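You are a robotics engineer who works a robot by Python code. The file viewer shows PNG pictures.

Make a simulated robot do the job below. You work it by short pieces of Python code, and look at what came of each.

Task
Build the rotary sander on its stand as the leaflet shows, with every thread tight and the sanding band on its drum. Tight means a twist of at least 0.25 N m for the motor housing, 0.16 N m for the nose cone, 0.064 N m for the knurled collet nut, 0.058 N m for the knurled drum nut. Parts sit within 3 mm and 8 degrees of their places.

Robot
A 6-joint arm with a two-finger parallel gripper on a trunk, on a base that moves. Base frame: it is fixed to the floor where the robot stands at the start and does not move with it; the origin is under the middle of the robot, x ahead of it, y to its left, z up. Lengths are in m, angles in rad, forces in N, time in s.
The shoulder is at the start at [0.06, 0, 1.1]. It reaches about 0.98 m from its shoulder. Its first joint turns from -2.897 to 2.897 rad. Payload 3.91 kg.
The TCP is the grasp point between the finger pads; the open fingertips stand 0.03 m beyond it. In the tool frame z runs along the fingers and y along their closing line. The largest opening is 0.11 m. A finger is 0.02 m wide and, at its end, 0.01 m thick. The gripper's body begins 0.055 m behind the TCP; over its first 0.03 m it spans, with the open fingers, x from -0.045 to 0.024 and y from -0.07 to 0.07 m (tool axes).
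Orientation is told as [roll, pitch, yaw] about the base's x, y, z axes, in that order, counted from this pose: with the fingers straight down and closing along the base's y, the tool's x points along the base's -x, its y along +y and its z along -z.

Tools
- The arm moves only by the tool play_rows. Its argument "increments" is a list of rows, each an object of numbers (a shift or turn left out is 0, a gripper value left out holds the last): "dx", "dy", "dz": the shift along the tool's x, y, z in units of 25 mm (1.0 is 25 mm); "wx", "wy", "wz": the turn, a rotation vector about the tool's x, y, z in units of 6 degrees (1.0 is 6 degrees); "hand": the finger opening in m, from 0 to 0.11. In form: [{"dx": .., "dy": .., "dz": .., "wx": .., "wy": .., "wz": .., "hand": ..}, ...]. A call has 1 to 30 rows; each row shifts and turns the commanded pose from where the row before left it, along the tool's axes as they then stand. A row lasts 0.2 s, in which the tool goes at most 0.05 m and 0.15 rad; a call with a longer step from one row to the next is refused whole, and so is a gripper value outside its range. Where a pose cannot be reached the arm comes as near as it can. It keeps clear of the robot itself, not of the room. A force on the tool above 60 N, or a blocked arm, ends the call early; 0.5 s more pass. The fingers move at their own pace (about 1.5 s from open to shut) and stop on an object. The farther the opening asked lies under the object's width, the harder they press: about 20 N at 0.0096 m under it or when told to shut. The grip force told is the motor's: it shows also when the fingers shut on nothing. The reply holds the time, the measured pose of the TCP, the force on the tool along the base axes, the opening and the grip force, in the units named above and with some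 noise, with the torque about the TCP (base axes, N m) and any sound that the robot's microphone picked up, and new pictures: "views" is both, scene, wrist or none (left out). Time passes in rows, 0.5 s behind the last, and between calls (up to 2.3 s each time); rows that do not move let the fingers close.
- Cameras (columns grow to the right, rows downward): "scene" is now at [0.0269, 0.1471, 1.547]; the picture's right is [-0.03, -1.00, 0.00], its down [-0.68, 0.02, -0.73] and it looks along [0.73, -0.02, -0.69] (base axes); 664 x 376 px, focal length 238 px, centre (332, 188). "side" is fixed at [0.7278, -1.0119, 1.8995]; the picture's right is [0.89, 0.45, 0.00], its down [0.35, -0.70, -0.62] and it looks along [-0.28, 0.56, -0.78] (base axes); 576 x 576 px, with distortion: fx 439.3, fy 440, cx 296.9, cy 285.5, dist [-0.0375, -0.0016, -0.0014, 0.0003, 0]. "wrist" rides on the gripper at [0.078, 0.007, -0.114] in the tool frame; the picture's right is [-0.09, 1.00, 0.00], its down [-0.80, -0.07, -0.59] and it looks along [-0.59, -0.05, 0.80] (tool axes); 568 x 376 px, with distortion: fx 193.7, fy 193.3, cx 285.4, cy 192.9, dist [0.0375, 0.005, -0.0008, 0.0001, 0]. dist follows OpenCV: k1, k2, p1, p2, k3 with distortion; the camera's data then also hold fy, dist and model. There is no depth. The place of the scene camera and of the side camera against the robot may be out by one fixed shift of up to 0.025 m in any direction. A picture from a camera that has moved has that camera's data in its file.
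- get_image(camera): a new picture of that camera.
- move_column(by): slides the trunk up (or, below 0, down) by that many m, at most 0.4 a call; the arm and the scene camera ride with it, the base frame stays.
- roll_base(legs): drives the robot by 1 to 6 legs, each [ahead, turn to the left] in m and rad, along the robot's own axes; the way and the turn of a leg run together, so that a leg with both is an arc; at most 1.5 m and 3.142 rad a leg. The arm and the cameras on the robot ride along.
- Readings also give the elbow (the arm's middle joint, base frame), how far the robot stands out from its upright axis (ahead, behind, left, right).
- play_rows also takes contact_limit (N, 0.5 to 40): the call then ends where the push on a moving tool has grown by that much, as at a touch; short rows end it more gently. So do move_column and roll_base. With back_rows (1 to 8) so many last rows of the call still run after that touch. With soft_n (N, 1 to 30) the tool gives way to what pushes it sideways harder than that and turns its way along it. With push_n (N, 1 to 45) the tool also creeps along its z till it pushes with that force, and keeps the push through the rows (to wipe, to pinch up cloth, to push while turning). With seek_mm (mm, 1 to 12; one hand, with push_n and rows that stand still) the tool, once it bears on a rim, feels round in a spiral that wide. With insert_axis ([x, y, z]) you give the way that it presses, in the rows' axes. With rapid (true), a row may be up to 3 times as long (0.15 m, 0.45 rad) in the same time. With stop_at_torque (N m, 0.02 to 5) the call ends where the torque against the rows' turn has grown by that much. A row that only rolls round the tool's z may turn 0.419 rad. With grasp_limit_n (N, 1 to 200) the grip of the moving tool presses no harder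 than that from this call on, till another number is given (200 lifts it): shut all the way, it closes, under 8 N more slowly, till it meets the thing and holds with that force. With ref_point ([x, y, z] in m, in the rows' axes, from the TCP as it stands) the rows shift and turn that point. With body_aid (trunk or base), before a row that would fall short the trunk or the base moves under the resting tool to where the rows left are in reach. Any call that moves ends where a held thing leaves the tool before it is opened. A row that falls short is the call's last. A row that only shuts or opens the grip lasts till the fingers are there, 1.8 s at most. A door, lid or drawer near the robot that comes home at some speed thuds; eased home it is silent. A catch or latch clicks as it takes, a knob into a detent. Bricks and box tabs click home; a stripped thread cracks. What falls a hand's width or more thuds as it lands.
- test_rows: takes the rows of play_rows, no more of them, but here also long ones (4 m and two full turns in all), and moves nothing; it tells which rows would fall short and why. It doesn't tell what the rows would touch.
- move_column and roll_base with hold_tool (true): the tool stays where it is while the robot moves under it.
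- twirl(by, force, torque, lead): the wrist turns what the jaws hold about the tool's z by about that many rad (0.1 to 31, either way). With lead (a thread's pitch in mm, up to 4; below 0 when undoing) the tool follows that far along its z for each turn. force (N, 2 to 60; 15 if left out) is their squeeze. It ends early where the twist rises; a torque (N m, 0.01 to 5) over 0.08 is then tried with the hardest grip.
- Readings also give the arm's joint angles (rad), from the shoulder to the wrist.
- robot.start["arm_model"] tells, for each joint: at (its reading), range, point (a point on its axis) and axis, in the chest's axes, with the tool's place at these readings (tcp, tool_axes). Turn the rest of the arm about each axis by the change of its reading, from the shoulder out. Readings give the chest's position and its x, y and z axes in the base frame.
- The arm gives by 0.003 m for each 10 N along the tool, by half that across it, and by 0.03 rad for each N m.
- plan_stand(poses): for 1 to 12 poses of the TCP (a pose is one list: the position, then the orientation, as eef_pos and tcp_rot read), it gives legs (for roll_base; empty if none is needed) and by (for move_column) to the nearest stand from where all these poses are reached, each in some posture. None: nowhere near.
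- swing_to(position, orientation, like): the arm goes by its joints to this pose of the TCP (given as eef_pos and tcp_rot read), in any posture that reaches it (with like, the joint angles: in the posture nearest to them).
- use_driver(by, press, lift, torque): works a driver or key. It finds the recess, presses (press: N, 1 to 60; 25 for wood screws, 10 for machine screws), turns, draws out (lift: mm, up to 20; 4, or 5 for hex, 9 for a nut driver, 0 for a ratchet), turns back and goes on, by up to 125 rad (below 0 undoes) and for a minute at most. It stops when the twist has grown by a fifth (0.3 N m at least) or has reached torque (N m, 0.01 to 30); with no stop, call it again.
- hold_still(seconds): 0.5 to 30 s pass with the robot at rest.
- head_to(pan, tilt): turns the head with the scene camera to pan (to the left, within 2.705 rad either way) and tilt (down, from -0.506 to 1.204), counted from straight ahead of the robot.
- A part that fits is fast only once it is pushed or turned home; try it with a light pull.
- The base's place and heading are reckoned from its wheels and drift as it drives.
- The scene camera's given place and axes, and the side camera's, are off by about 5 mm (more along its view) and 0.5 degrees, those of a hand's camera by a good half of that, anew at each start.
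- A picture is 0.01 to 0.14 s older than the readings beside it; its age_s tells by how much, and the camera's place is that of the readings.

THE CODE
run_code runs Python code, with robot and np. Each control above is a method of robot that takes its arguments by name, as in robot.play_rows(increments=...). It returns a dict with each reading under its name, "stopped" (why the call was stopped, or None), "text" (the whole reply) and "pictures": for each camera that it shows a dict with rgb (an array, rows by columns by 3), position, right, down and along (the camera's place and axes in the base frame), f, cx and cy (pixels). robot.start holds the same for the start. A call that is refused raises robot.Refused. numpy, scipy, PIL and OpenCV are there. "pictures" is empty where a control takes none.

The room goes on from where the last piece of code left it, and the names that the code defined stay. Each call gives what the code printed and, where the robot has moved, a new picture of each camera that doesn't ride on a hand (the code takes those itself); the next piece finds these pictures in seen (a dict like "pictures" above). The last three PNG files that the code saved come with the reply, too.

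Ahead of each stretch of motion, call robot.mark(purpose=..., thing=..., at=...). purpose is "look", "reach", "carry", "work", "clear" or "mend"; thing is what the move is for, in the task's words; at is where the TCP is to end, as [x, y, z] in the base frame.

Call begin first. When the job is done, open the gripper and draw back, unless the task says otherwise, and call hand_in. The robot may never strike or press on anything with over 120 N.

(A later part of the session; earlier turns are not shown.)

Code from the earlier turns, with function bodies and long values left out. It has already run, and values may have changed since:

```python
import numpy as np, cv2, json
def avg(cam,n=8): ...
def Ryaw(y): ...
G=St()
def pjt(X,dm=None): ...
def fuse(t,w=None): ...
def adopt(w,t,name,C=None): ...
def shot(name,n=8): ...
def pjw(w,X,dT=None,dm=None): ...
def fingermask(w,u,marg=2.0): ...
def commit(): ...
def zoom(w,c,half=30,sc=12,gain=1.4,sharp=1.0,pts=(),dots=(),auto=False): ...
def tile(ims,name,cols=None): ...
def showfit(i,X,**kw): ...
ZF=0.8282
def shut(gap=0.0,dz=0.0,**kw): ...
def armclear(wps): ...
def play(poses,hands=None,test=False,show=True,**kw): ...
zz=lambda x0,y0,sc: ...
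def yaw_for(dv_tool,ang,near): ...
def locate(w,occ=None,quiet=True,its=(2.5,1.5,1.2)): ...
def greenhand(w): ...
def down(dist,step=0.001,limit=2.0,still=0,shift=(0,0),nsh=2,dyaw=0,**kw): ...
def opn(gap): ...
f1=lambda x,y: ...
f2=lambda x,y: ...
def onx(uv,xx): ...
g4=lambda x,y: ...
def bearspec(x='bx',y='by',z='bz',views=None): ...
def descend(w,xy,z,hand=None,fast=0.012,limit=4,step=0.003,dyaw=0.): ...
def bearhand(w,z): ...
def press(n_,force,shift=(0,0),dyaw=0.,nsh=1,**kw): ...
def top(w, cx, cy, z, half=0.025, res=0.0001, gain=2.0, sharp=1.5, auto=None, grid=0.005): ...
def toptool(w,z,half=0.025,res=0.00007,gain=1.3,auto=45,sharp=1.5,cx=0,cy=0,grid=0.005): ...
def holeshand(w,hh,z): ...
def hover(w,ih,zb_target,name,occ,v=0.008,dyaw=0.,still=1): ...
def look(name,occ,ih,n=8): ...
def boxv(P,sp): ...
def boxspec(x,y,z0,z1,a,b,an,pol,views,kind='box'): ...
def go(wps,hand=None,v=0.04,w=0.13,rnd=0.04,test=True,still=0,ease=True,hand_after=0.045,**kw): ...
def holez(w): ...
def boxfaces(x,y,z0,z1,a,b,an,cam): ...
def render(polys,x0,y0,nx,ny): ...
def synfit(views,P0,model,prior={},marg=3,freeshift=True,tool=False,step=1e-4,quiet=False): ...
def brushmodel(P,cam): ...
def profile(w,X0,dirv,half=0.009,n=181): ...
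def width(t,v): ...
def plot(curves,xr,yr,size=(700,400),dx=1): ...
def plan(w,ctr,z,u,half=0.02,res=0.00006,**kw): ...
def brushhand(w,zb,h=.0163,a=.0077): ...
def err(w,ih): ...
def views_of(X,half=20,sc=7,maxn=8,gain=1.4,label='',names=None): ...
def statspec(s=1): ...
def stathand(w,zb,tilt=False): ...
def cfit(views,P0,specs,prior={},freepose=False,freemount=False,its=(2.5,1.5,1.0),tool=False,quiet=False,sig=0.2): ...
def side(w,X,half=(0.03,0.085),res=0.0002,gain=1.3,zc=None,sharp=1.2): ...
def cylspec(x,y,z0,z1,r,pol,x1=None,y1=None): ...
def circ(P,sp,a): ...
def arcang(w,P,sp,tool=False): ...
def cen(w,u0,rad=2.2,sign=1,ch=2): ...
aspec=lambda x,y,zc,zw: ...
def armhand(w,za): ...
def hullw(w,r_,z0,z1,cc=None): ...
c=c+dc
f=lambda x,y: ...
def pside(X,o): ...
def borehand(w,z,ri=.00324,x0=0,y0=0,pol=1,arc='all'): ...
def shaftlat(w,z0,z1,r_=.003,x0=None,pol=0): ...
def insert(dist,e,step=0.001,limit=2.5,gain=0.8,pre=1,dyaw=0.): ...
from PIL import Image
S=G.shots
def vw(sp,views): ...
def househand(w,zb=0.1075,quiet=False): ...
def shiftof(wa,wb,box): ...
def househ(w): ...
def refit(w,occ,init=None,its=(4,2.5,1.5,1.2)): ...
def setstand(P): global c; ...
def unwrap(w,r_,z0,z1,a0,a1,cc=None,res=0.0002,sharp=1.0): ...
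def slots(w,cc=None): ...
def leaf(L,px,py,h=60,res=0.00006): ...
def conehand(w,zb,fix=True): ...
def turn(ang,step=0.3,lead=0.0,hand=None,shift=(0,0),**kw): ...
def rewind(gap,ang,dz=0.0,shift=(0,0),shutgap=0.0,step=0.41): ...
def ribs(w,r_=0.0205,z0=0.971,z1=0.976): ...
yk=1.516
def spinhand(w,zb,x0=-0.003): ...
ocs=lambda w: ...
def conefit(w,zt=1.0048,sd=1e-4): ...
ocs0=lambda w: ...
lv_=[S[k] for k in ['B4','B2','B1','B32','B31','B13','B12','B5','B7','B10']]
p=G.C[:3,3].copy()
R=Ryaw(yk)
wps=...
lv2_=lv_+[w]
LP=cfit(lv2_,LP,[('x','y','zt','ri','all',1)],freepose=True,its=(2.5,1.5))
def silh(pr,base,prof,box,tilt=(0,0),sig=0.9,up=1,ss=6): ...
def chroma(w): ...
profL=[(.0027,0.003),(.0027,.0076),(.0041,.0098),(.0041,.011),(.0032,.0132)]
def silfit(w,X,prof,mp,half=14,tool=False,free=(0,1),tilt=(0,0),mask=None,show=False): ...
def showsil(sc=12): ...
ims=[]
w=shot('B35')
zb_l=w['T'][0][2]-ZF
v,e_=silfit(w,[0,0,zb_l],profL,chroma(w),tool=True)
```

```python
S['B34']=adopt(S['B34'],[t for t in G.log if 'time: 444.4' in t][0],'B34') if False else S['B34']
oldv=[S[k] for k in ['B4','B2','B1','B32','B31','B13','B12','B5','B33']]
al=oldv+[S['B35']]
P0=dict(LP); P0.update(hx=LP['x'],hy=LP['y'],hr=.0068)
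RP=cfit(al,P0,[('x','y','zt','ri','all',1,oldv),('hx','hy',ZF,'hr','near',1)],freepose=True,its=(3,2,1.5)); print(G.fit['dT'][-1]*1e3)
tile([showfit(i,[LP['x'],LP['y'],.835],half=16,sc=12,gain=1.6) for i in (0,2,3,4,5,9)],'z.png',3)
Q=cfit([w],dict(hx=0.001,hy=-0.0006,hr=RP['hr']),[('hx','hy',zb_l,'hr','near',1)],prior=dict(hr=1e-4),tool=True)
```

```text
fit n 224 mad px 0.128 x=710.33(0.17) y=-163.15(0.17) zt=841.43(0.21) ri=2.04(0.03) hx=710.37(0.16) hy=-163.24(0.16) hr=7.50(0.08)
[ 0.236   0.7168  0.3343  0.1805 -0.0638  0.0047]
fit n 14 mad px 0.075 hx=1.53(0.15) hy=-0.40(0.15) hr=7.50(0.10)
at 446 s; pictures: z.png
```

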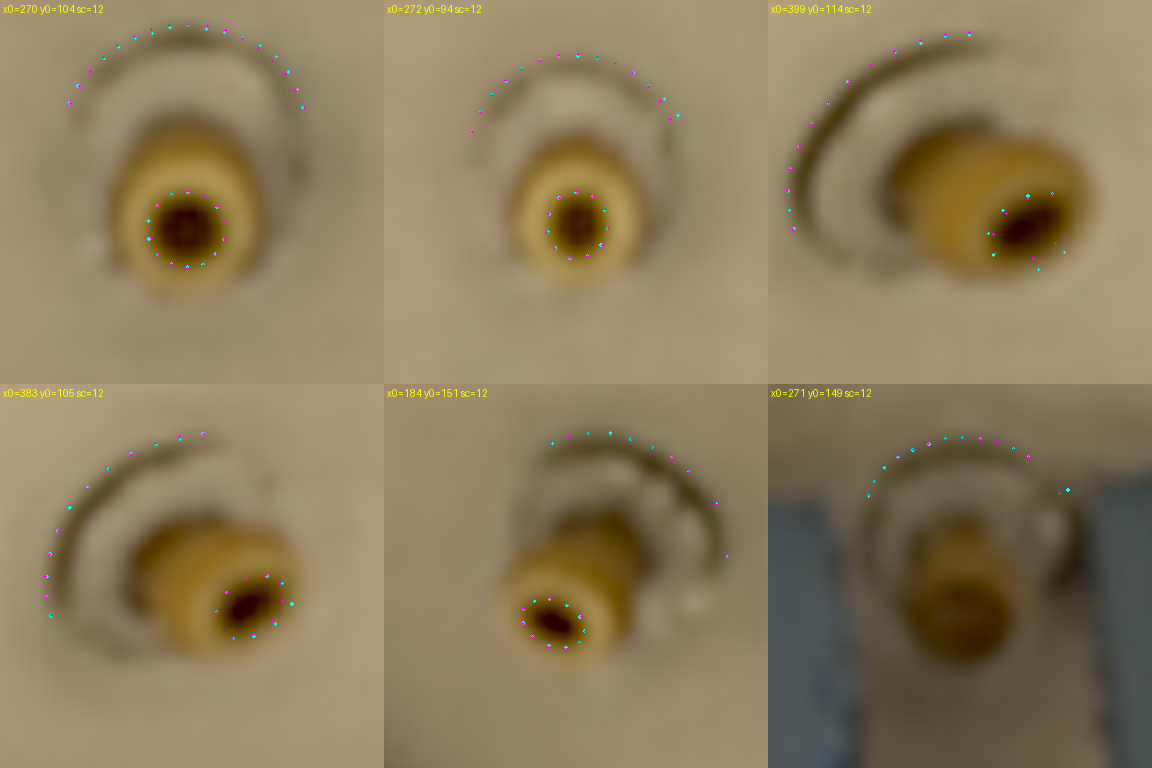

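```python
sh=w['T'][1]@np.array([0.0004,-0.0004,0]); sh[2]=-0.0005
p=G.C[:3,3]+sh; R=G.C[:3,:3].copy()
r=play([(p,R),(p,R)],[0.0125,0.0125])
w=shot('B36'); zb_l=w['T'][0][2]-ZF
v,e_=silfit(w,[0.001,0,zb_l],profL,chroma(w),tool=True); print('in hand',v*1e3,e_)
Q=cfit([w],dict(hx=0.001,hy=0.0,hr=RP['hr']),[('hx','hy',zb_l,'hr','near',1)],prior=dict(hr=1e-4),tool=True)
if abs(v[1])<0.00045:
    r=shut(); w=shot('B37'); zb_l=(zb_l+w['T'][0][2]-ZF)/2
    v,e_=silfit(w,[0.001,0,zb_l],profL,chroma(w),tool=True); print('in hand',v*1e3,e_)
    Q=cfit([w],dict(hx=0.001,hy=0.0,hr=RP['hr']),[('hx','hy',zb_l,'hr','near',1)],prior=dict(hr=1e-4),tool=True)
tile([zoom(S['B36'],(288,160),16,16,gain=1.8),zoom(w,(288,160),16,16,gain=1.8)],'z.png',2)
```

```text
t 446.7 p [ 0.7095 -0.1619  0.8665] rpy [-0.004, 0.002, 1.513] F [-0.9, -0.9, 0.7] T [0.01, -0.03, 0.03] gap 0.0121 grip 0.0 q6 -1.393
   fused [ 0.7102 -0.1629  0.8661] [-0.0028  0.0007  1.5121]
B36 pose [ 0.7102 -0.1624  0.8663] [-0.0025  0.0003  1.5121] minus cmd [ 0.517  -0.5271 -0.1553] [-0.49   -2.5185 -3.8993]
in hand [ 0.9198  0.6052 38.1309  0.      0.    ] 0.040682297368631215
fit n 12 mad px 0.202 hx=0.76(0.16) hy=0.67(0.21) hr=7.48(0.10)
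at 447 s; pictures: scene, side, z.png
```

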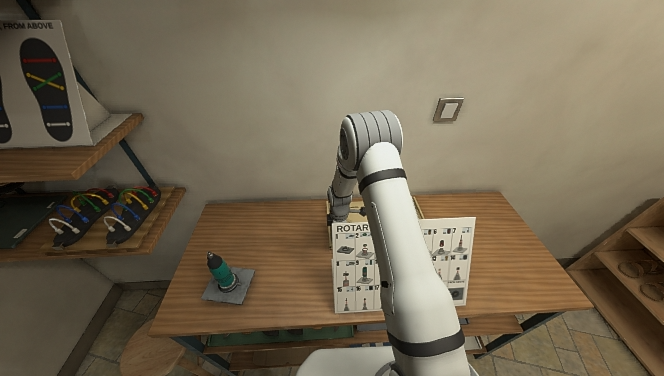

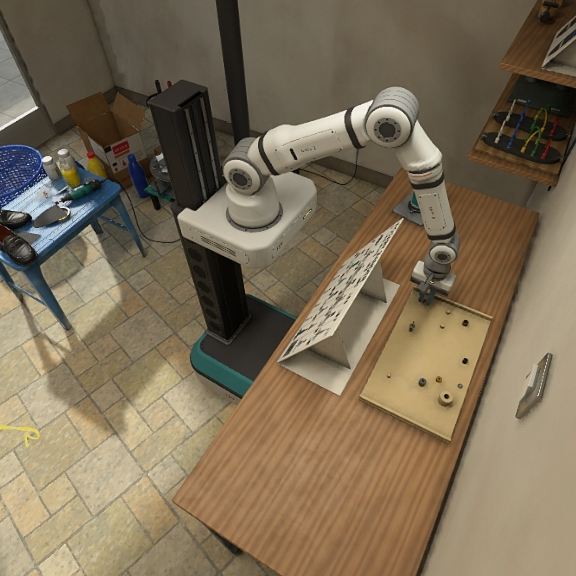

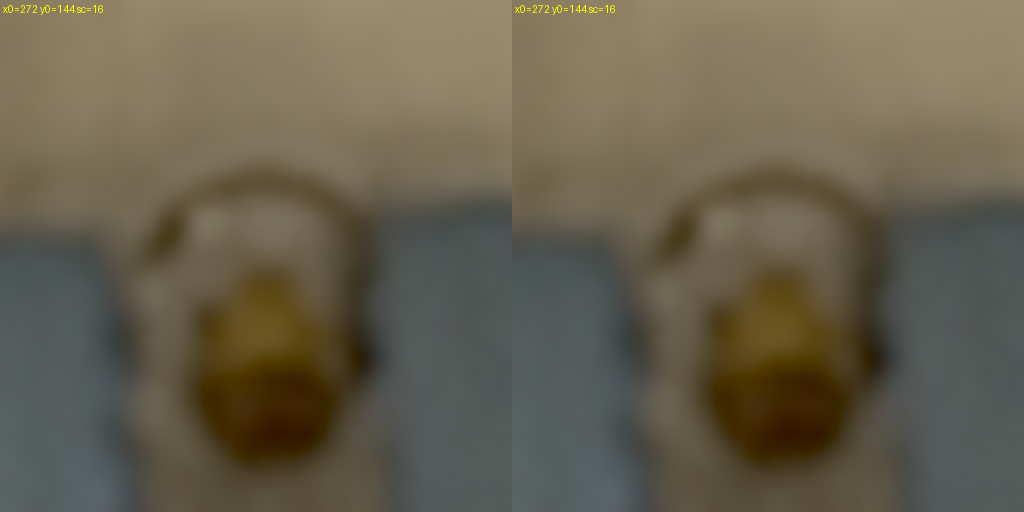

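```python
r=shut(); w=shot('B37'); zb_l=(zb_l+w['T'][0][2]-ZF)/2; print(zb_l)
nomask=lambda xx,yy:np.abs(xx-(287.9+(yy-160)*0.07))<4.2
v,e_=silfit(w,[0.001,0,zb_l],profL,chroma(w),tool=True,mask=nomask); print('in hand',v*1e3,e_)
Q=cfit([w],dict(hx=0.001,hy=0.0,hr=RP['hr']),[('hx','hy',zb_l,'hr','near',1)],prior=dict(hr=1e-4),tool=True)
ax=pjt(np.array([[0.0008,0,z] for z in np.arange(zb_l-0.0132,zb_l+0.0001,0.0022)]))
tile([zoom(S['B36'],(288,160),16,16,gain=1.8,pts=ax),zoom(w,(288,160),16,16,gain=1.8,pts=ax)],'z.png',2)
```

```text
t 447.3 p [ 0.7096 -0.1618  0.8664] rpy [-0.002, 0.002, 1.513] F [0.26, -0.03, 0.22] T [-0.03, 0.0, 0.0] gap 0.008 grip 20.3 q6 -1.393
   fused [ 0.7109 -0.1629  0.8663] [-0.0032  0.0004  1.5121]
B37 pose [ 0.7107 -0.1624  0.8664] [-0.0028  0.0002  1.5121] minus cmd [ 1.048  -0.4745 -0.0509] [-0.3321 -2.7495 -3.8714]
0.03818312692393866
in hand [ 0.647  -0.6865 38.1831  0.      0.    ] 0.04962591132139204
fit n 7 mad px 0.095 hx=0.92(0.17) hy=0.54(0.36) hr=7.50(0.10)
at 447 s; pictures: scene, side, z.png
```

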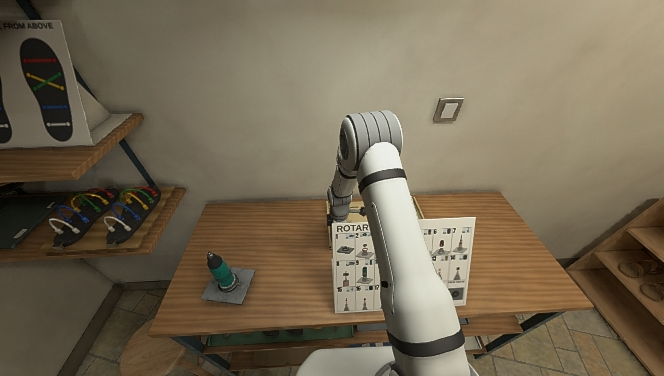

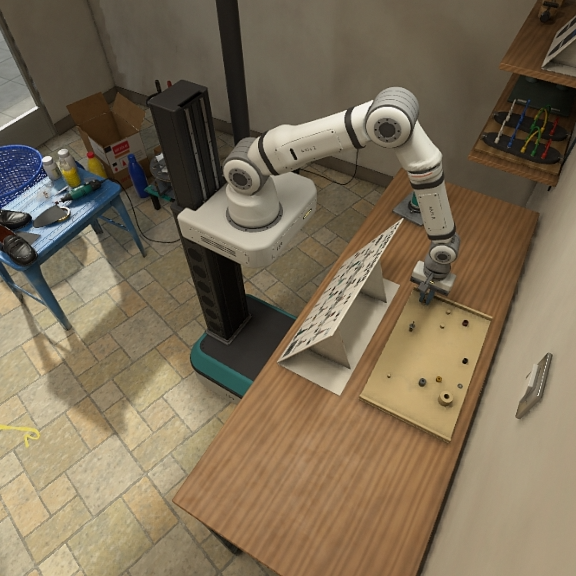

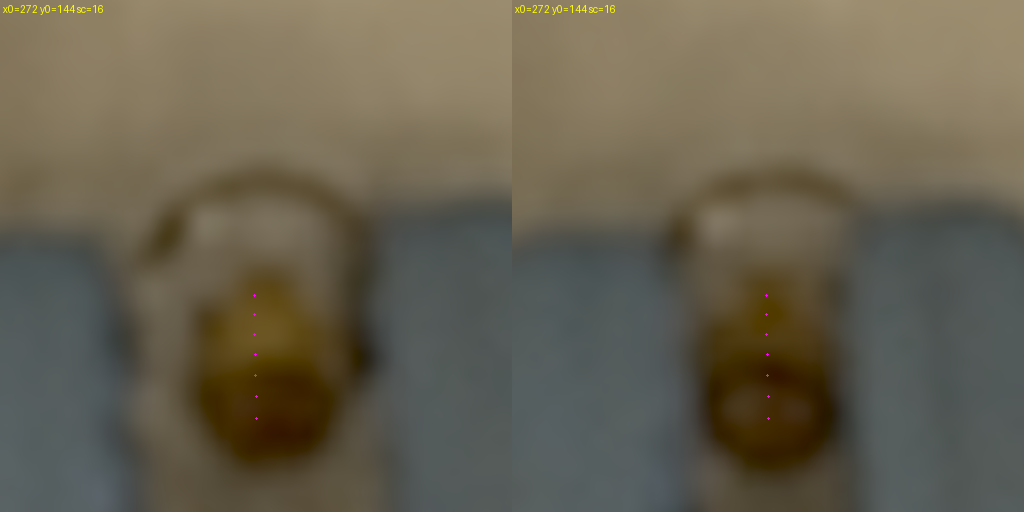

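```python
ih=[0.0006,0.0,zb_l]; R=Ryaw(yk); cc=c+G.tgt-(R@np.array(ih))[:2]-np.array([0.0006,-0.0003]); ZSP=1.0261
robot.mark(purpose="carry", thing="collet", at=[cc[0],cc[1],1.056])
p=G.C[:3,3].copy()
wps=[(np.array([p[0],p[1],0.93]),R),(np.array([0.68,0.06,1.085]),R),(np.array([cc[0],cc[1],1.105]),R),(np.array([cc[0],cc[1],ZSP+0.008+zb_l]),R)]
armclear(wps)
r=go(wps,rnd=0.025,still=1)
w=shot('A75'); locate(w,ocs0(w)); e,zb=err(w,ih); print(e*1e3,zb); Q=conefit(w)
ax=pjt(np.array([[0.0006,0,z] for z in np.arange(zb_l-0.0132,zb_l+0.0001,0.0022)]))
tile([zoom(w,(288,152),24,16,gain=1.8,pts=ax,dots=pjw(w,np.array([[c[0]+G.tgt[0],c[1]+G.tgt[1],ZSP+0.001]])))],'z.png',1)
```

```text
arm axis clear 0.116 camera/body clear 0.075
t 450.9 p [0.5675 0.2327 1.0722] rpy [-0.002, 0.002, 1.513] F [-0.2, -0.8, -0.3] T [0.02, 0.02, -0.01] gap 0.0077 grip 20.2 q6 -0.642
   fused [0.5676 0.2317 1.0716] [-0.0009  0.0017  1.5121]
A75 pose [0.5674 0.232  1.0716] [-0.0002  0.0013  1.5117] minus cmd [ 0.8412 -1.2877 -0.6811] [-1.3491 -0.1158 -4.2877]
located n 111 dT [ 0.5074  0.8094  1.1756  1.225  -0.7697 -0.972 ]
[ 0.7792 -0.1829] 1.0345945285092062
fit n 30 mad px 0.137 x=566.70(0.12) y=232.25(0.15) zt=1004.80(0.10) r0=20.39(0.10)
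at 451 s; pictures: scene, side, z.png
```

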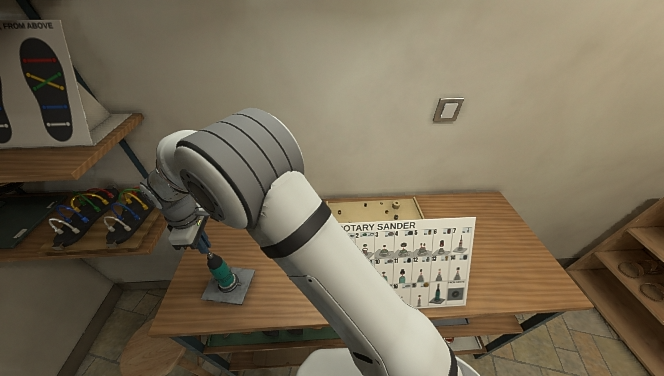

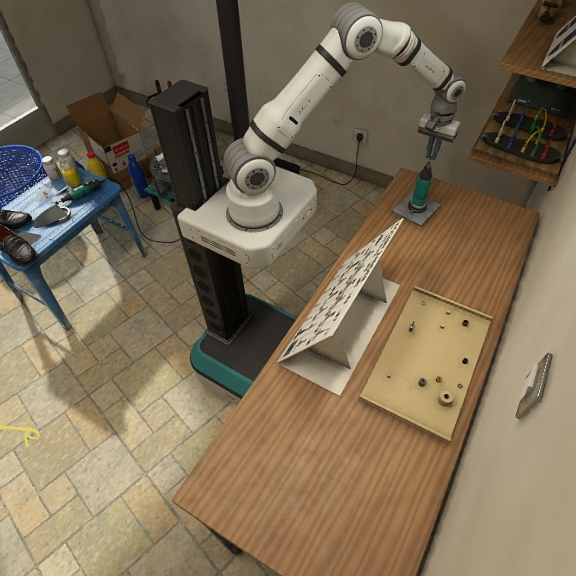

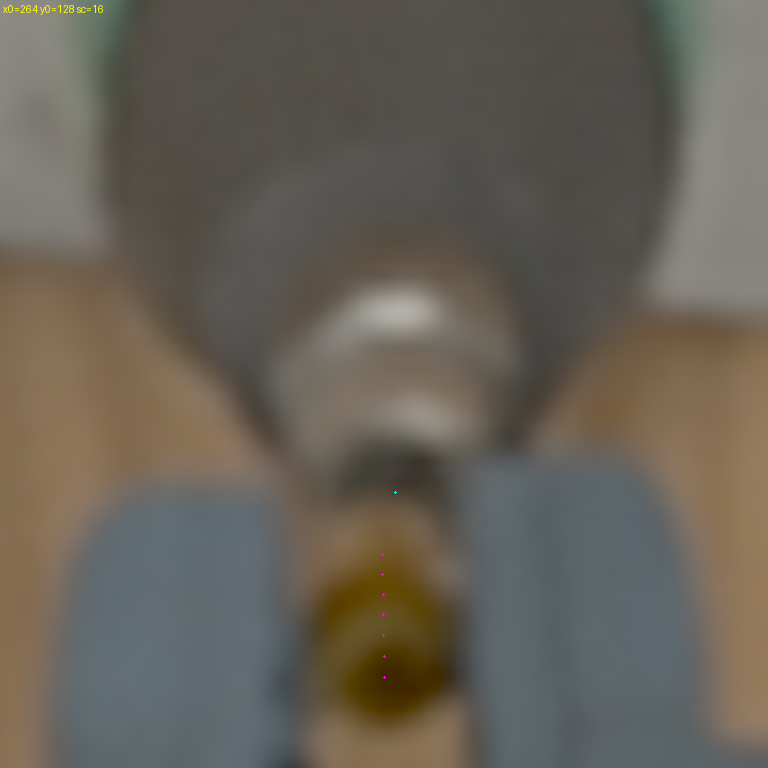

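```python
r=down(0.0055,step=0.0012,limit=2.5,shift=(-0.0007,-0.0001),still=1)
w=shot('A76'); locate(w,ocs0(w)); e,zb=err(w,ih); print(e*1e3,zb); Q=conefit(w)
tile([zoom(w,(288,152),24,16,gain=1.8,pts=ax,dots=pjw(w,np.array([[c[0]+G.tgt[0],c[1]+G.tgt[1],ZSP+0.001]])))],'z.png',1)
```

```text
t 452.4 p [0.5671 0.2322 1.0676] rpy [-0.004, 0.002, 1.513] F [0.3, 0.3, 0.2] T [-0.01, -0.01, 0.01] gap 0.0077 grip 20.4 q6 -0.641
   fused [0.5672 0.2314 1.0667] [-0.0022  0.0012  1.5116]
A76 pose [0.5671 0.2318 1.0667] [-0.002   0.0011  1.5118] minus cmd [ 1.1934 -1.3381 -0.0431] [-1.2523 -1.929  -4.1694]
located n 112 dT [ 0.001   0.8253  1.115   1.1908  0.156  -0.7089]
[-0.041  -0.3152] 1.0296719679682962
fit n 30 mad px 0.248 x=566.74(0.14) y=232.22(0.15) zt=1004.80(0.10) r0=20.37(0.10)
at 452 s; pictures: scene, side, z.png
```

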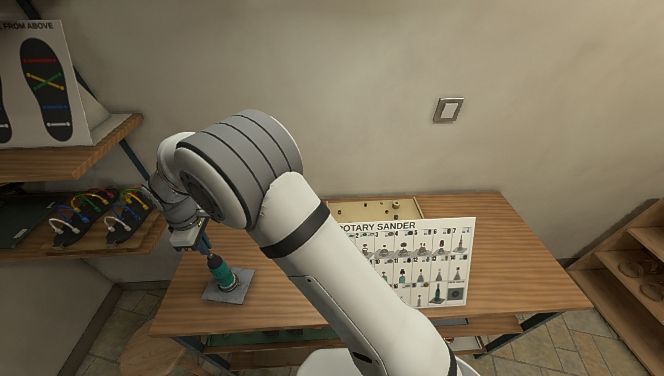

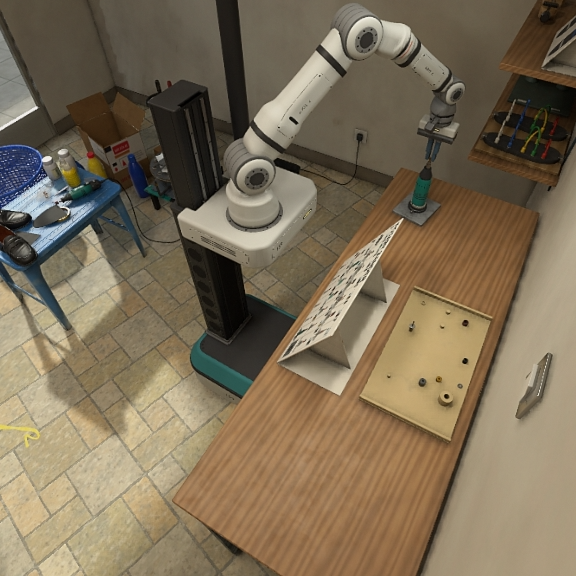

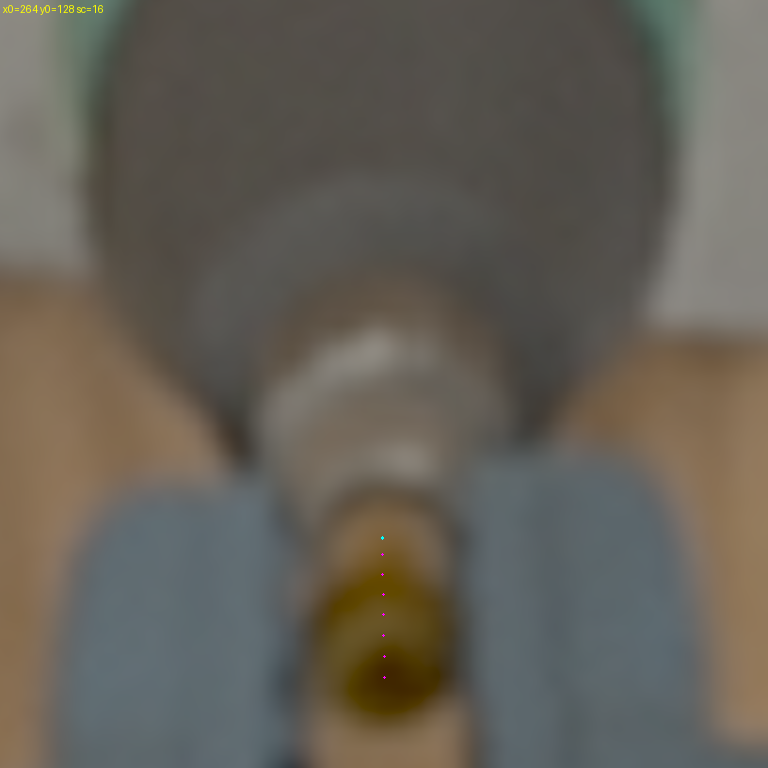

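```python
r=down(0.013,step=0.001,limit=2.5)
w=shot('A77'); locate(w,ocs0(w)); e,zb=err(w,ih); print(e*1e3,zb, 'depth',ZSP-(fuse(G.r['text'])[0][2]-zb_l))
tile([zoom(v,(288,156),22,16,gain=1.8,pts=ax) for v in (S['A76'],w)],'z.png',2)
```

```text
t 453.7 p [0.5655 0.2329 1.0644] rpy [-0.004, 0.002, 1.513] F [-0.5, -0.7, 0.9] T [-0.02, 0.01, 0.0] gap 0.0077 grip 20.3 q6 -0.639
   >> stopped in row 4: the force on the tool changed by as much as was asked; the commanded pose now lies on the row's line, as far along as the tool got
   fused [0.5663 0.2325 1.0651] [-0.0033 -0.0003  1.5116]
A77 pose [0.5662 0.2328 1.0653] [-0.0031  0.      1.5116] minus cmd [ 0.3222 -0.4246  0.1079] [-0.2134 -3.0649 -4.3679]
located n 111 dT [-0.1073  0.4673  1.0505  0.5873  0.3184 -0.9432]
[-0.9834  0.2568] 1.0281489288414711 depth -0.0008233552768066588
at 454 s; pictures: scene, side, z.png
```

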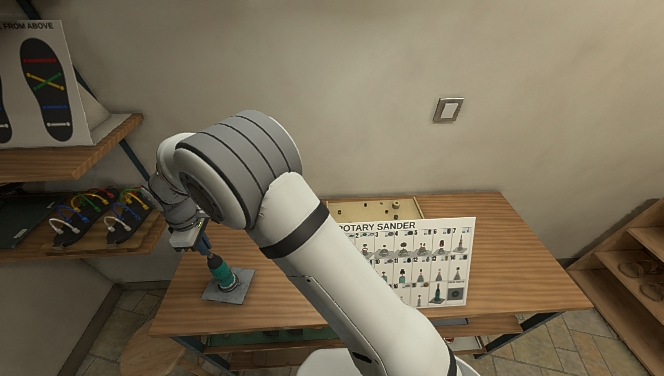

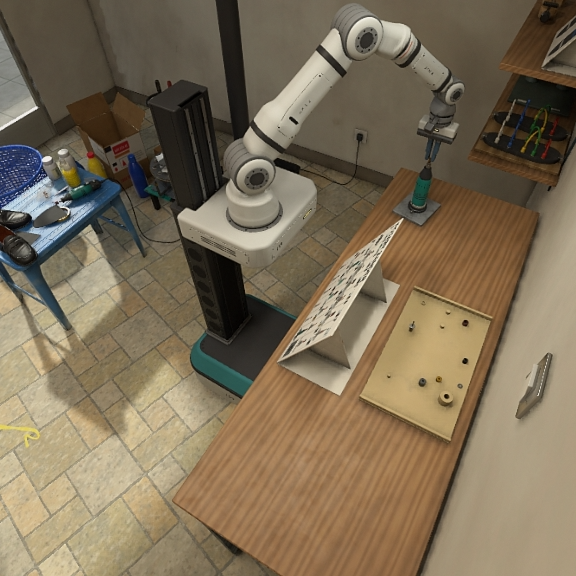

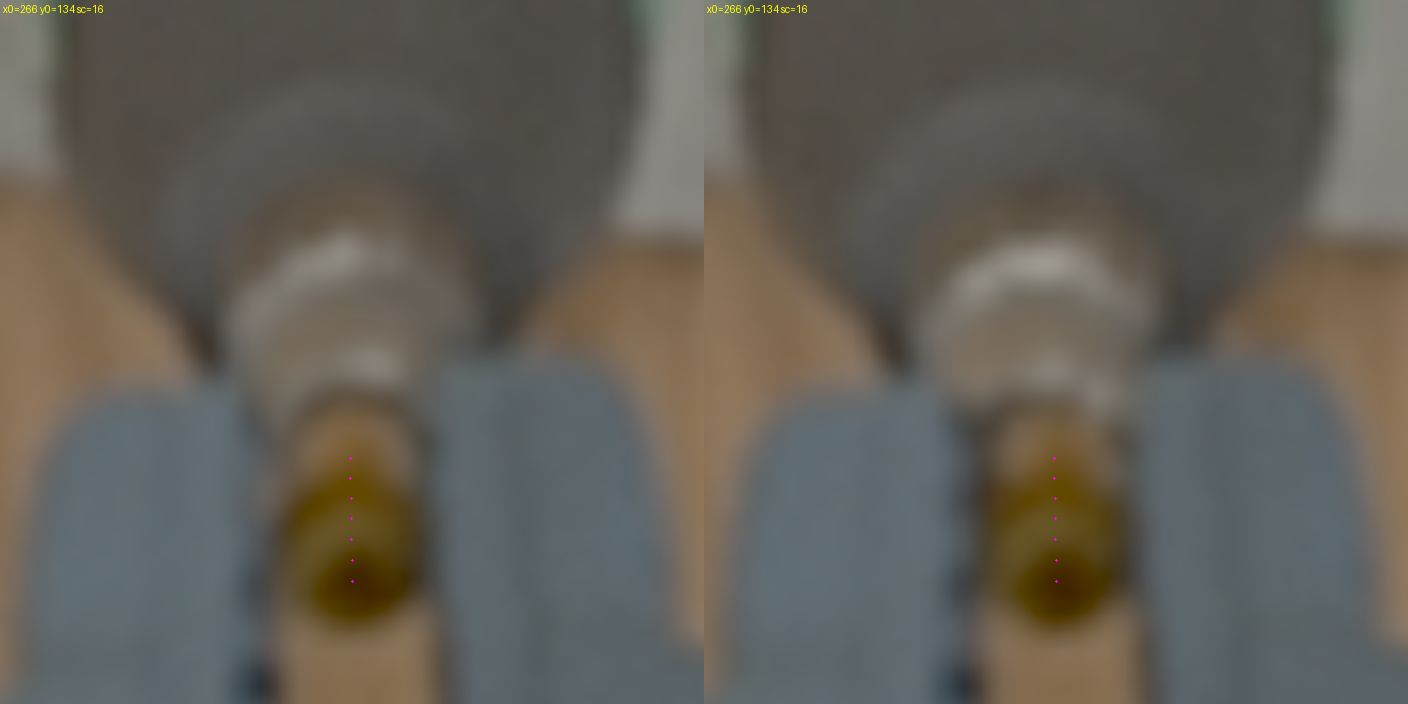

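```python
r=insert(0.010,np.array([-0.0007,0.0002]),step=0.001,limit=2.5,gain=1.0,pre=2)
w=shot('A78'); locate(w,ocs0(w)); e,zb=err(w,ih); print(e*1e3,zb, 'depth',ZSP-(fuse(G.r['text'])[0][2]-zb_l))
tile([zoom(v,(288,156),22,16,gain=1.8,pts=ax) for v in (S['A77'],w)],'z.png',2)
```

```text
t 455.2 p [0.5663 0.2323 1.065 ] rpy [-0.002, 0.002, 1.513] F [-0.6, 0.8, 1.8] T [0.01, 0.01, 0.02] gap 0.0077 grip 20.4 q6 -0.642
   >> stopped in row 5: the force on the tool changed by as much as was asked; the commanded pose now lies on the row's line, as far along as the tool got
   fused [0.5671 0.2318 1.0654] [-0.0025 -0.0003  1.5122]
A78 pose [0.5672 0.2319 1.0653] [-0.0023  0.0004  1.5125] minus cmd [ 0.6002 -1.1185 -0.09  ] [-0.5512 -2.2964 -3.5024]
located n 111 dT [ 0.0977  0.4882  1.0708  0.6335 -0.0124 -0.9071]
[ 0.1833 -0.6272] 1.0282362187356693 depth -0.0010880527075287638
at 455 s; pictures: scene, side, z.png
```

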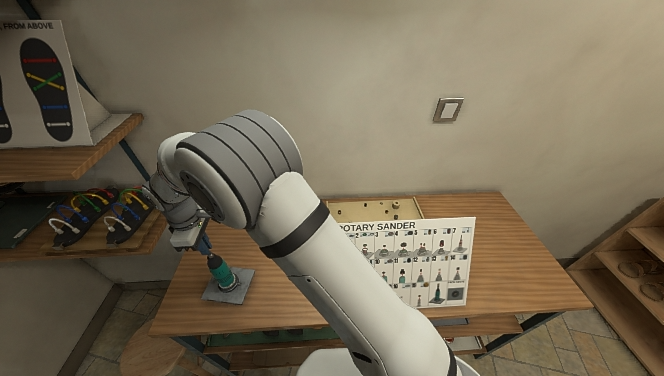

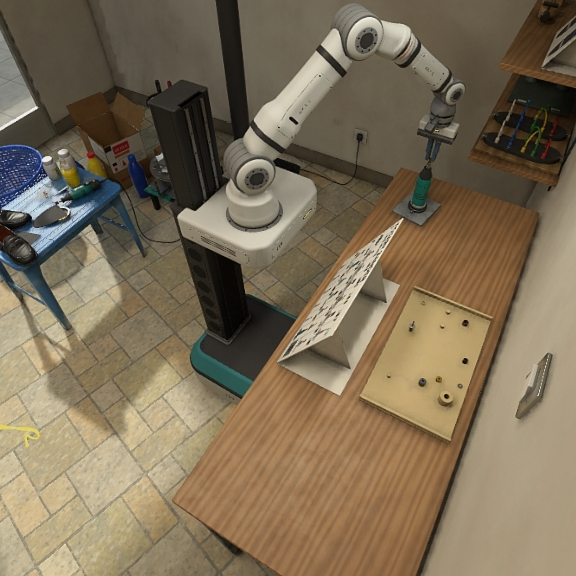

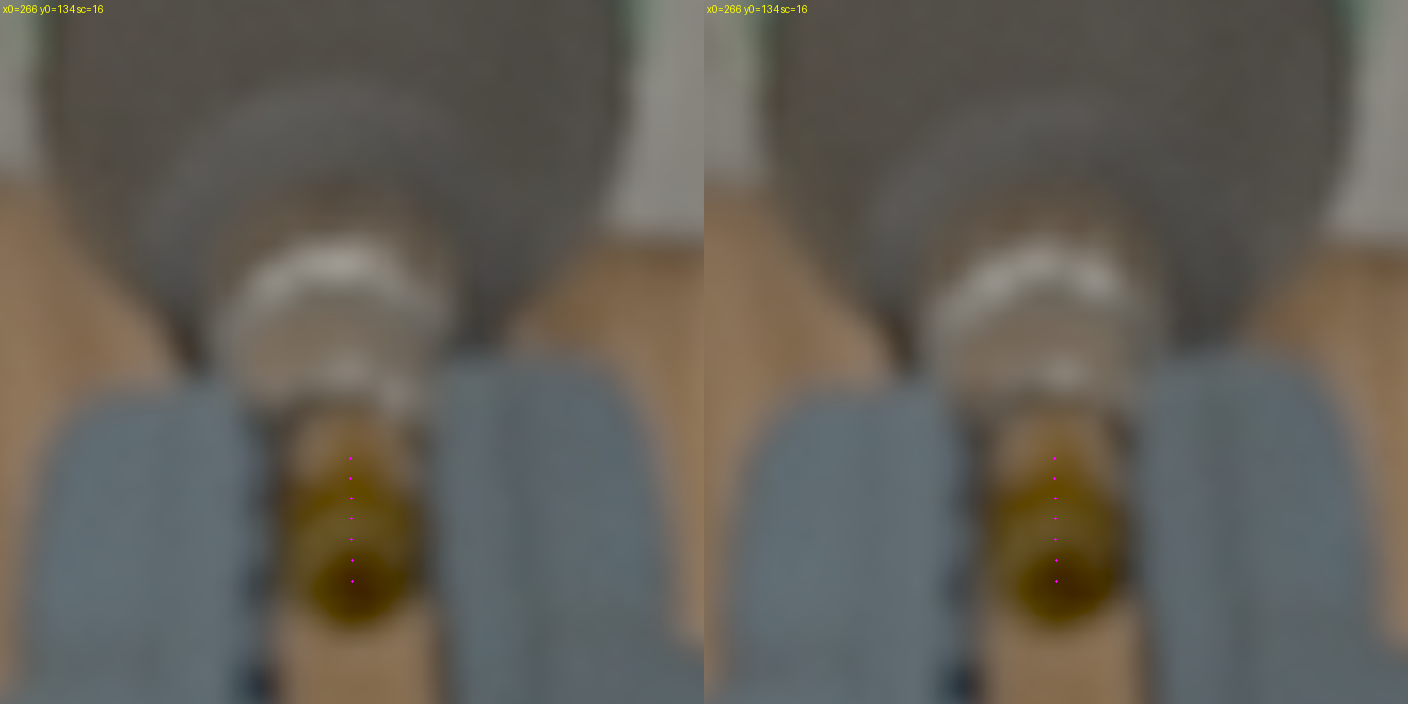

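```python
def wiggle(offs,force=2.0):
    p=G.C[:3,3].copy(); R=G.C[:3,:3].copy()
    return play([(p+[a*1e-3,b*1e-3,0],R) for a,b in offs],push_n=force)
r=wiggle([(-0.05,0.2),(-0.1,0.4),(-0.15,0.6),(-0.2,0.8),(-0.2,0.8),(-0.2,0.6),(-0.2,0.6)],2.5)
w=shot('A79'); locate(w,ocs0(w)); e,zb=err(w,ih); print(e*1e3,zb, 'depth',ZSP-(fuse(G.r['text'])[0][2]-zb_l))
tile([zoom(v,(288,156),22,16,gain=1.8,pts=ax) for v in (S['A78'],w)],'z.png',2)
```

```text
t 456.7 p [0.567  0.2335 1.0653] rpy [-0.004, 0.0, 1.513] F [-0.5, -0.3, 2.0] T [-0.04, 0.03, 0.0] gap 0.0077 grip 20.3 q6 -0.641
   fused [0.5668 0.2328 1.065 ] [-0.003  -0.0007  1.5128]
A79 pose [0.5669 0.2328 1.065 ] [-0.0029 -0.0003  1.5127] minus cmd [ 0.5119 -0.7693 -0.1118] [ 0.1107 -2.8712 -3.3484]
located n 112 dT [-0.0302  0.2858  1.1155  0.3177  0.1794 -1.0603]
[-0.2181  0.1327] 1.027903208278097 depth -0.0007323765330027321
at 457 s; pictures: scene, side, z.png
```

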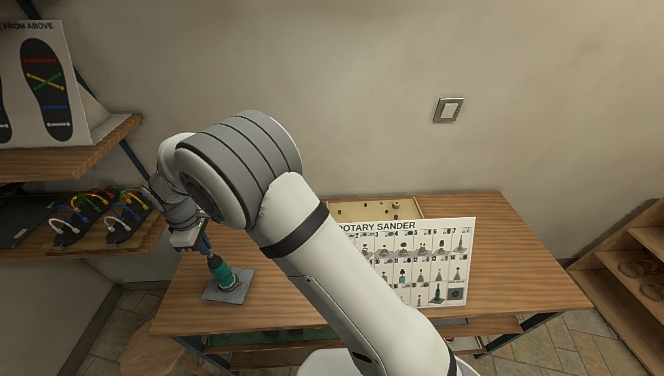

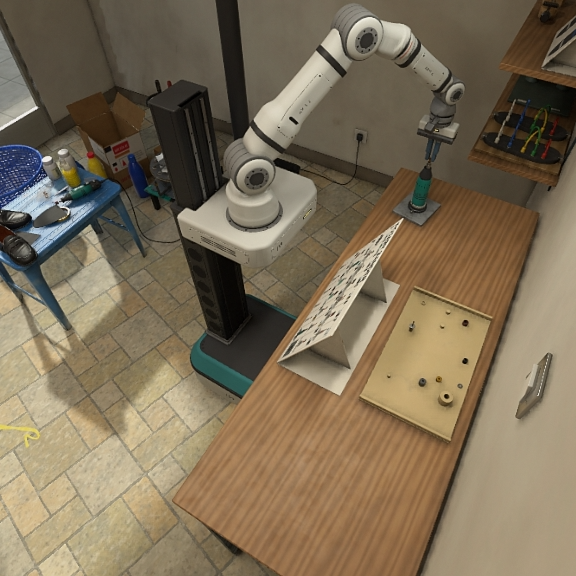

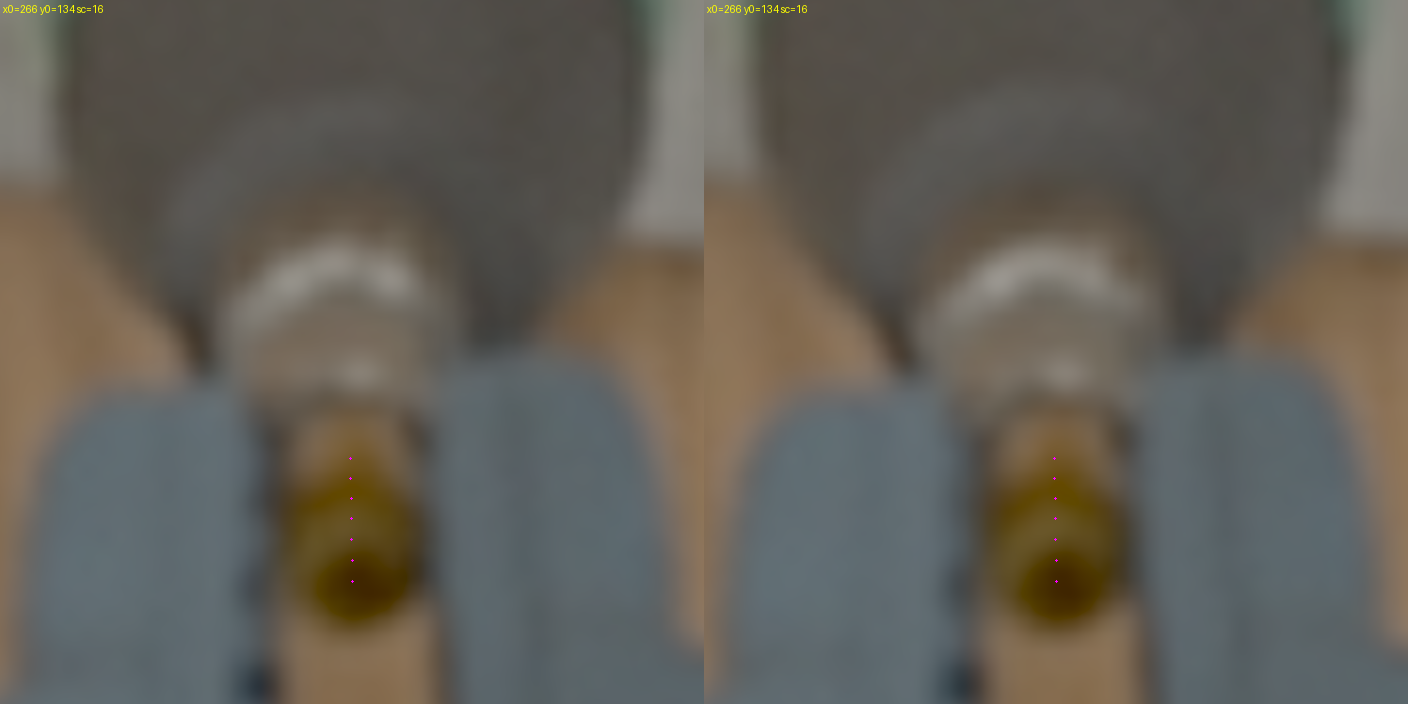

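```python
w=adopt(avg('wrist',24),G.r['text'],'A79',G.C.copy()); locate(w,ocs0(w))
def deconv(a,sig=1.0,nsr=0.004):
    a=a.astype(np.float32); H_,W_=a.shape[:2]; fy=np.fft.fftfreq(H_)[:,None]; fx=np.fft.fftfreq(W_)[None,:]; K=np.exp(-2*np.pi**2*sig**2*(fx**2+fy**2))
    return np.dstack([np.real(np.fft.ifft2(np.fft.fft2(a[...,k])*K*(1+nsr)/(K*K+nsr))) for k in range(3)]).astype(np.float32)
def zd(w,u,half,sc,sig=1.0,nsr=0.004,**kw):
    v=dict(w); v['rgbf']=deconv(w['rgbf'],sig,nsr); return zoom(v,u,half,sc,sharp=0,**kw)
an=np.linspace(0,2*np.pi,40,endpoint=False)
ims=[]
for k in ['A74','A75','A76','A77','A78','A79']:
    v=S[k]; bore=pjw(v,np.c_[c[0]+G.tgt[0]+.0031*np.cos(an),c[1]+G.tgt[1]+.0031*np.sin(an),np.full(40,1.028)])
    cb=pjt(np.c_[0.0006+.0027*np.cos(an),.0027*np.sin(an),np.full(40,zb_l)])
    ims.append(zd(v,(288,163 if k!='A74' else 175),14,20,gain=1.5,auto=99.5,pts=cb[::2] if k!='A74' else (),dots=bore[::2]))
tile(ims,'z.png',3)
```

```text
located n 112 dT [-0.0195  0.265   1.1671  0.2877  0.1619 -1.0071]
at 457 s; pictures: z.png
```

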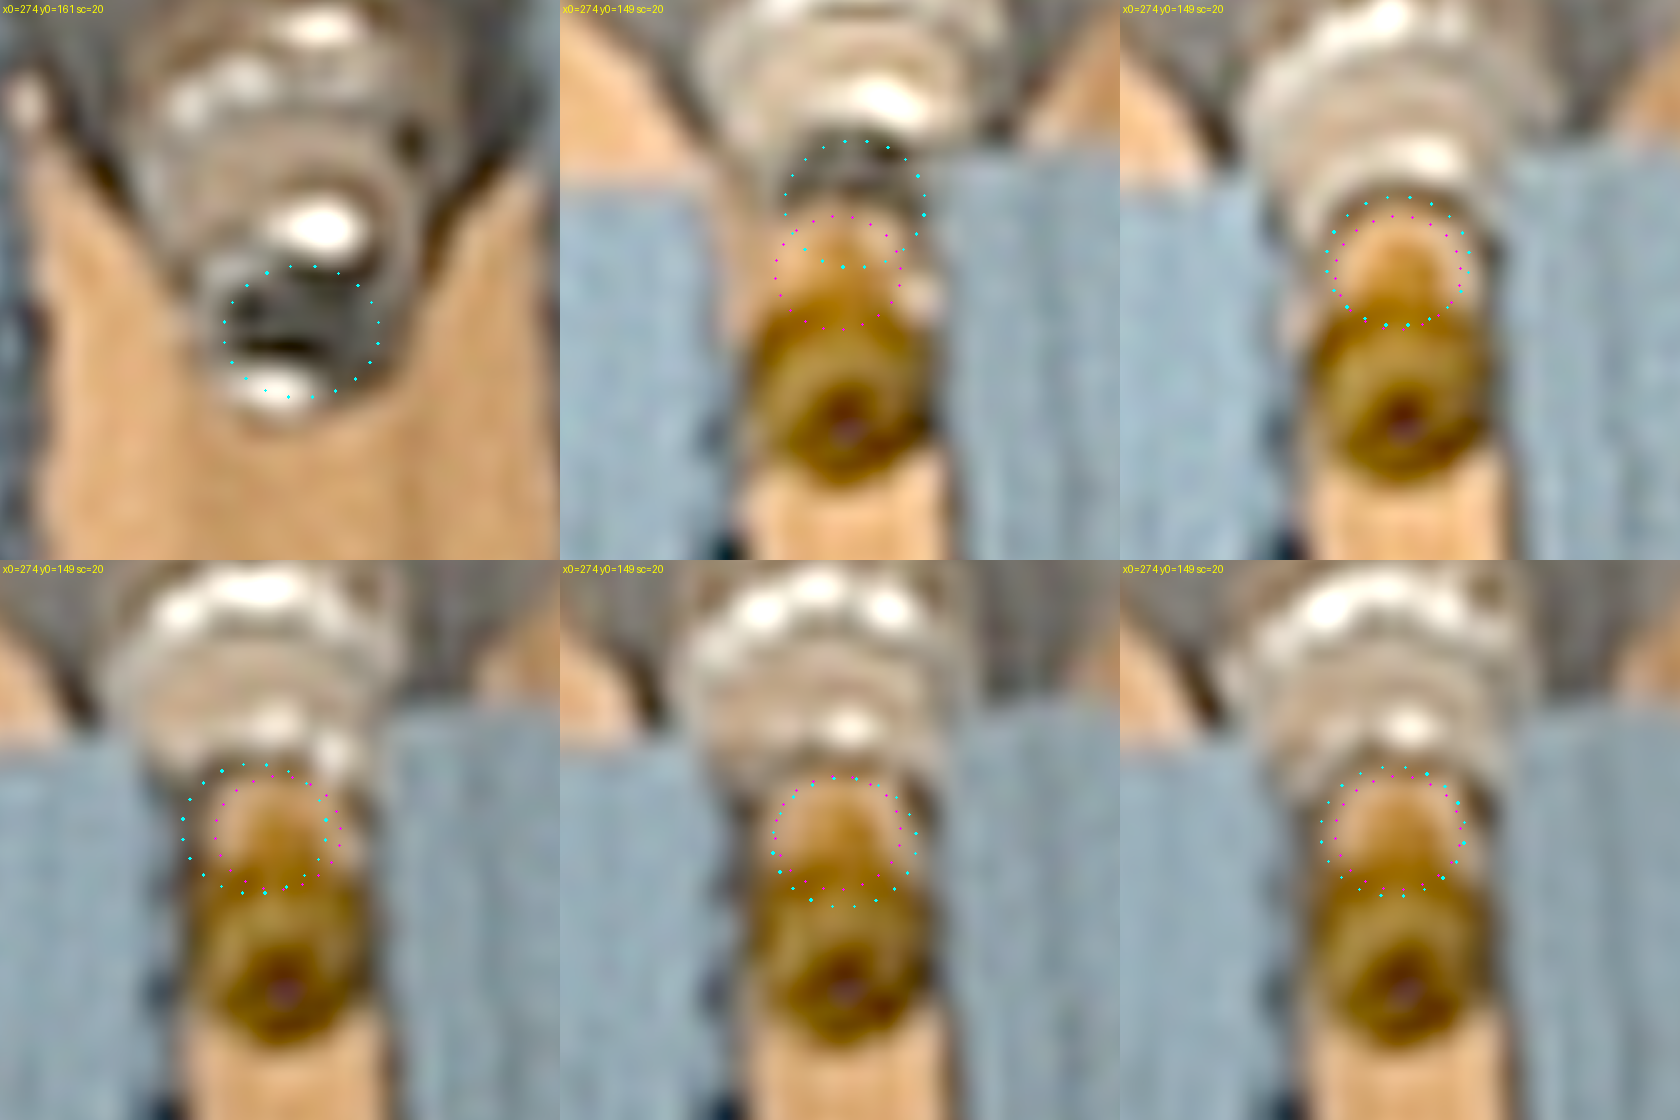

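```python
r=wiggle([(0.1,0.2),(0.2,0.4),(0.0,0.5),(-0.1,0.6),(0.1,0.7),(0.25,0.7),(0.1,0.6),(0.1,0.6)],2.5)
w=shot('A80',16); locate(w,ocs0(w)); e,zb=err(w,ih); print(e*1e3,zb, 'depth',1.027-(fuse(G.r['text'])[0][2]-zb_l))
tile([zd(v,(288,160),16,20,gain=1.5,auto=99.5) for v in (S['A79'],w)],'z.png',2)
```

```text
t 458.5 p [0.5659 0.2336 1.0641] rpy [-0.004, 0.002, 1.513] F [-0.2, 0.3, 0.2] T [0.0, 0.01, -0.02] gap 0.0077 grip 19.8 q6 -0.639
   fused [0.5666 0.233  1.0634] [-0.0022  0.0011  1.5116]
A80 pose [0.5665 0.2332 1.0636] [-0.0022  0.0012  1.5117] minus cmd [ 0.0453 -1.0317  0.1455] [-1.318  -2.1056 -4.3112]
located n 111 dT [ 0.3863  0.8825  1.1639  1.3151 -0.5473 -1.0635]
[-0.1705  1.0506] 1.0266151361499871 depth 0.0017616474813586525
at 459 s; pictures: scene, side, z.png
```

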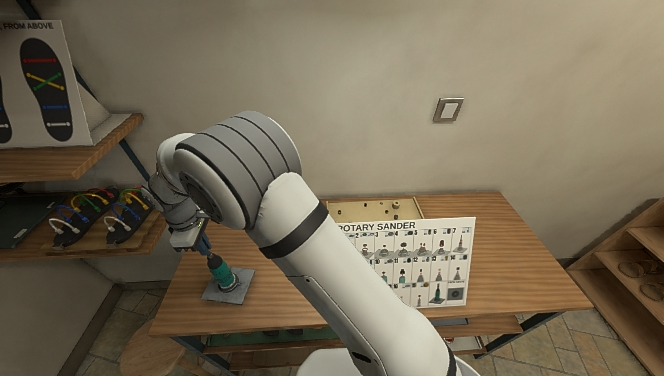

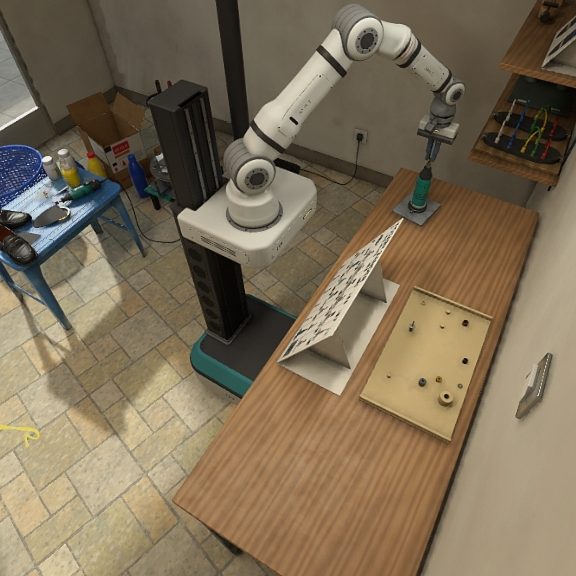

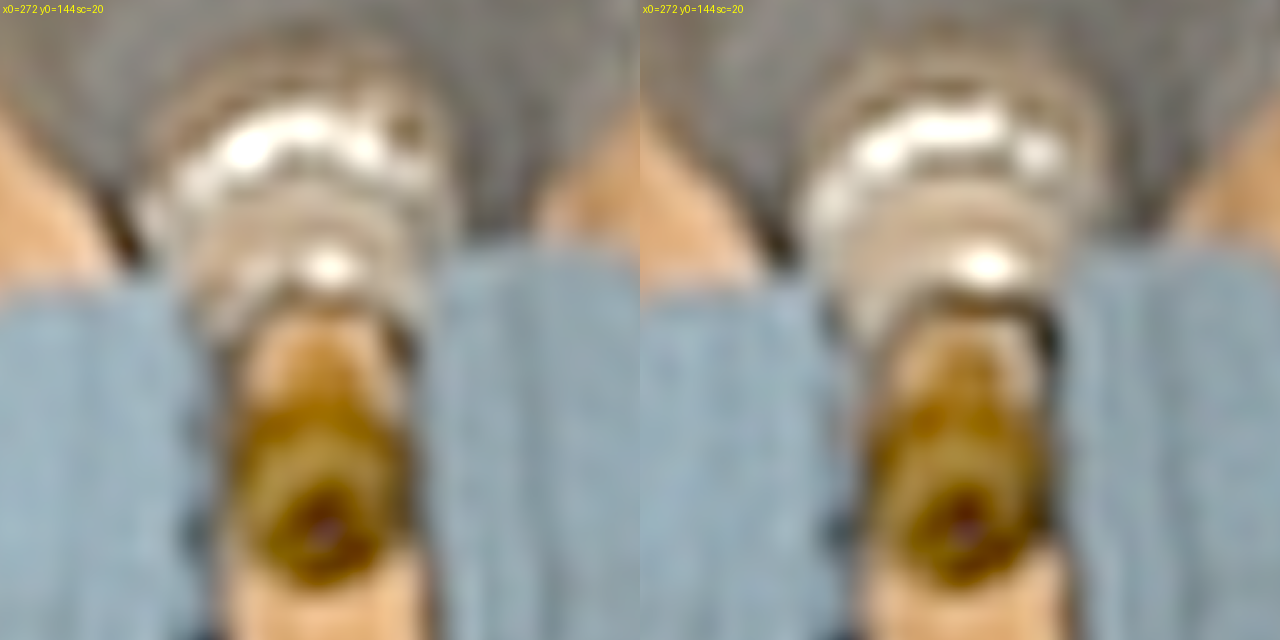

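```python
r=down(0.009,step=0.001,limit=3.0)
w=shot('A81',16); locate(w,ocs0(w)); e,zb=err(w,ih); print(e*1e3,zb, 'depth',1.027-(fuse(G.r['text'])[0][2]-zb_l))
tile([zd(v,(288,160),16,20,gain=1.5,auto=99.5) for v in (S['A80'],w)],'z.png',2)
```

```text
t 461.1 p [0.5663 0.2342 1.0571] rpy [-0.004, 0.002, 1.513] F [-0.4, 0.4, 0.8] T [-0.02, 0.0, -0.02] gap 0.0077 grip 20.3 q6 -0.641
   >> stopped in row 9: the force on the tool changed by as much as was asked; the commanded pose now lies on the row's line, as far along as the tool got
   fused [0.5669 0.2334 1.0565] [-0.0026  0.0006  1.5128]
A81 pose [0.5669 0.2338 1.0566] [-0.0026  0.0007  1.5127] minus cmd [ 0.4588 -0.4204  0.038 ] [-0.8349 -2.5744 -3.251 ]
located n 110 dT [ 0.1846  0.4291  1.1253  0.4733 -0.1622 -1.0734]
[0.0453 1.1948] 1.0195101590668612 depth 0.008720725373220217
at 461 s; pictures: scene, side, z.png
```

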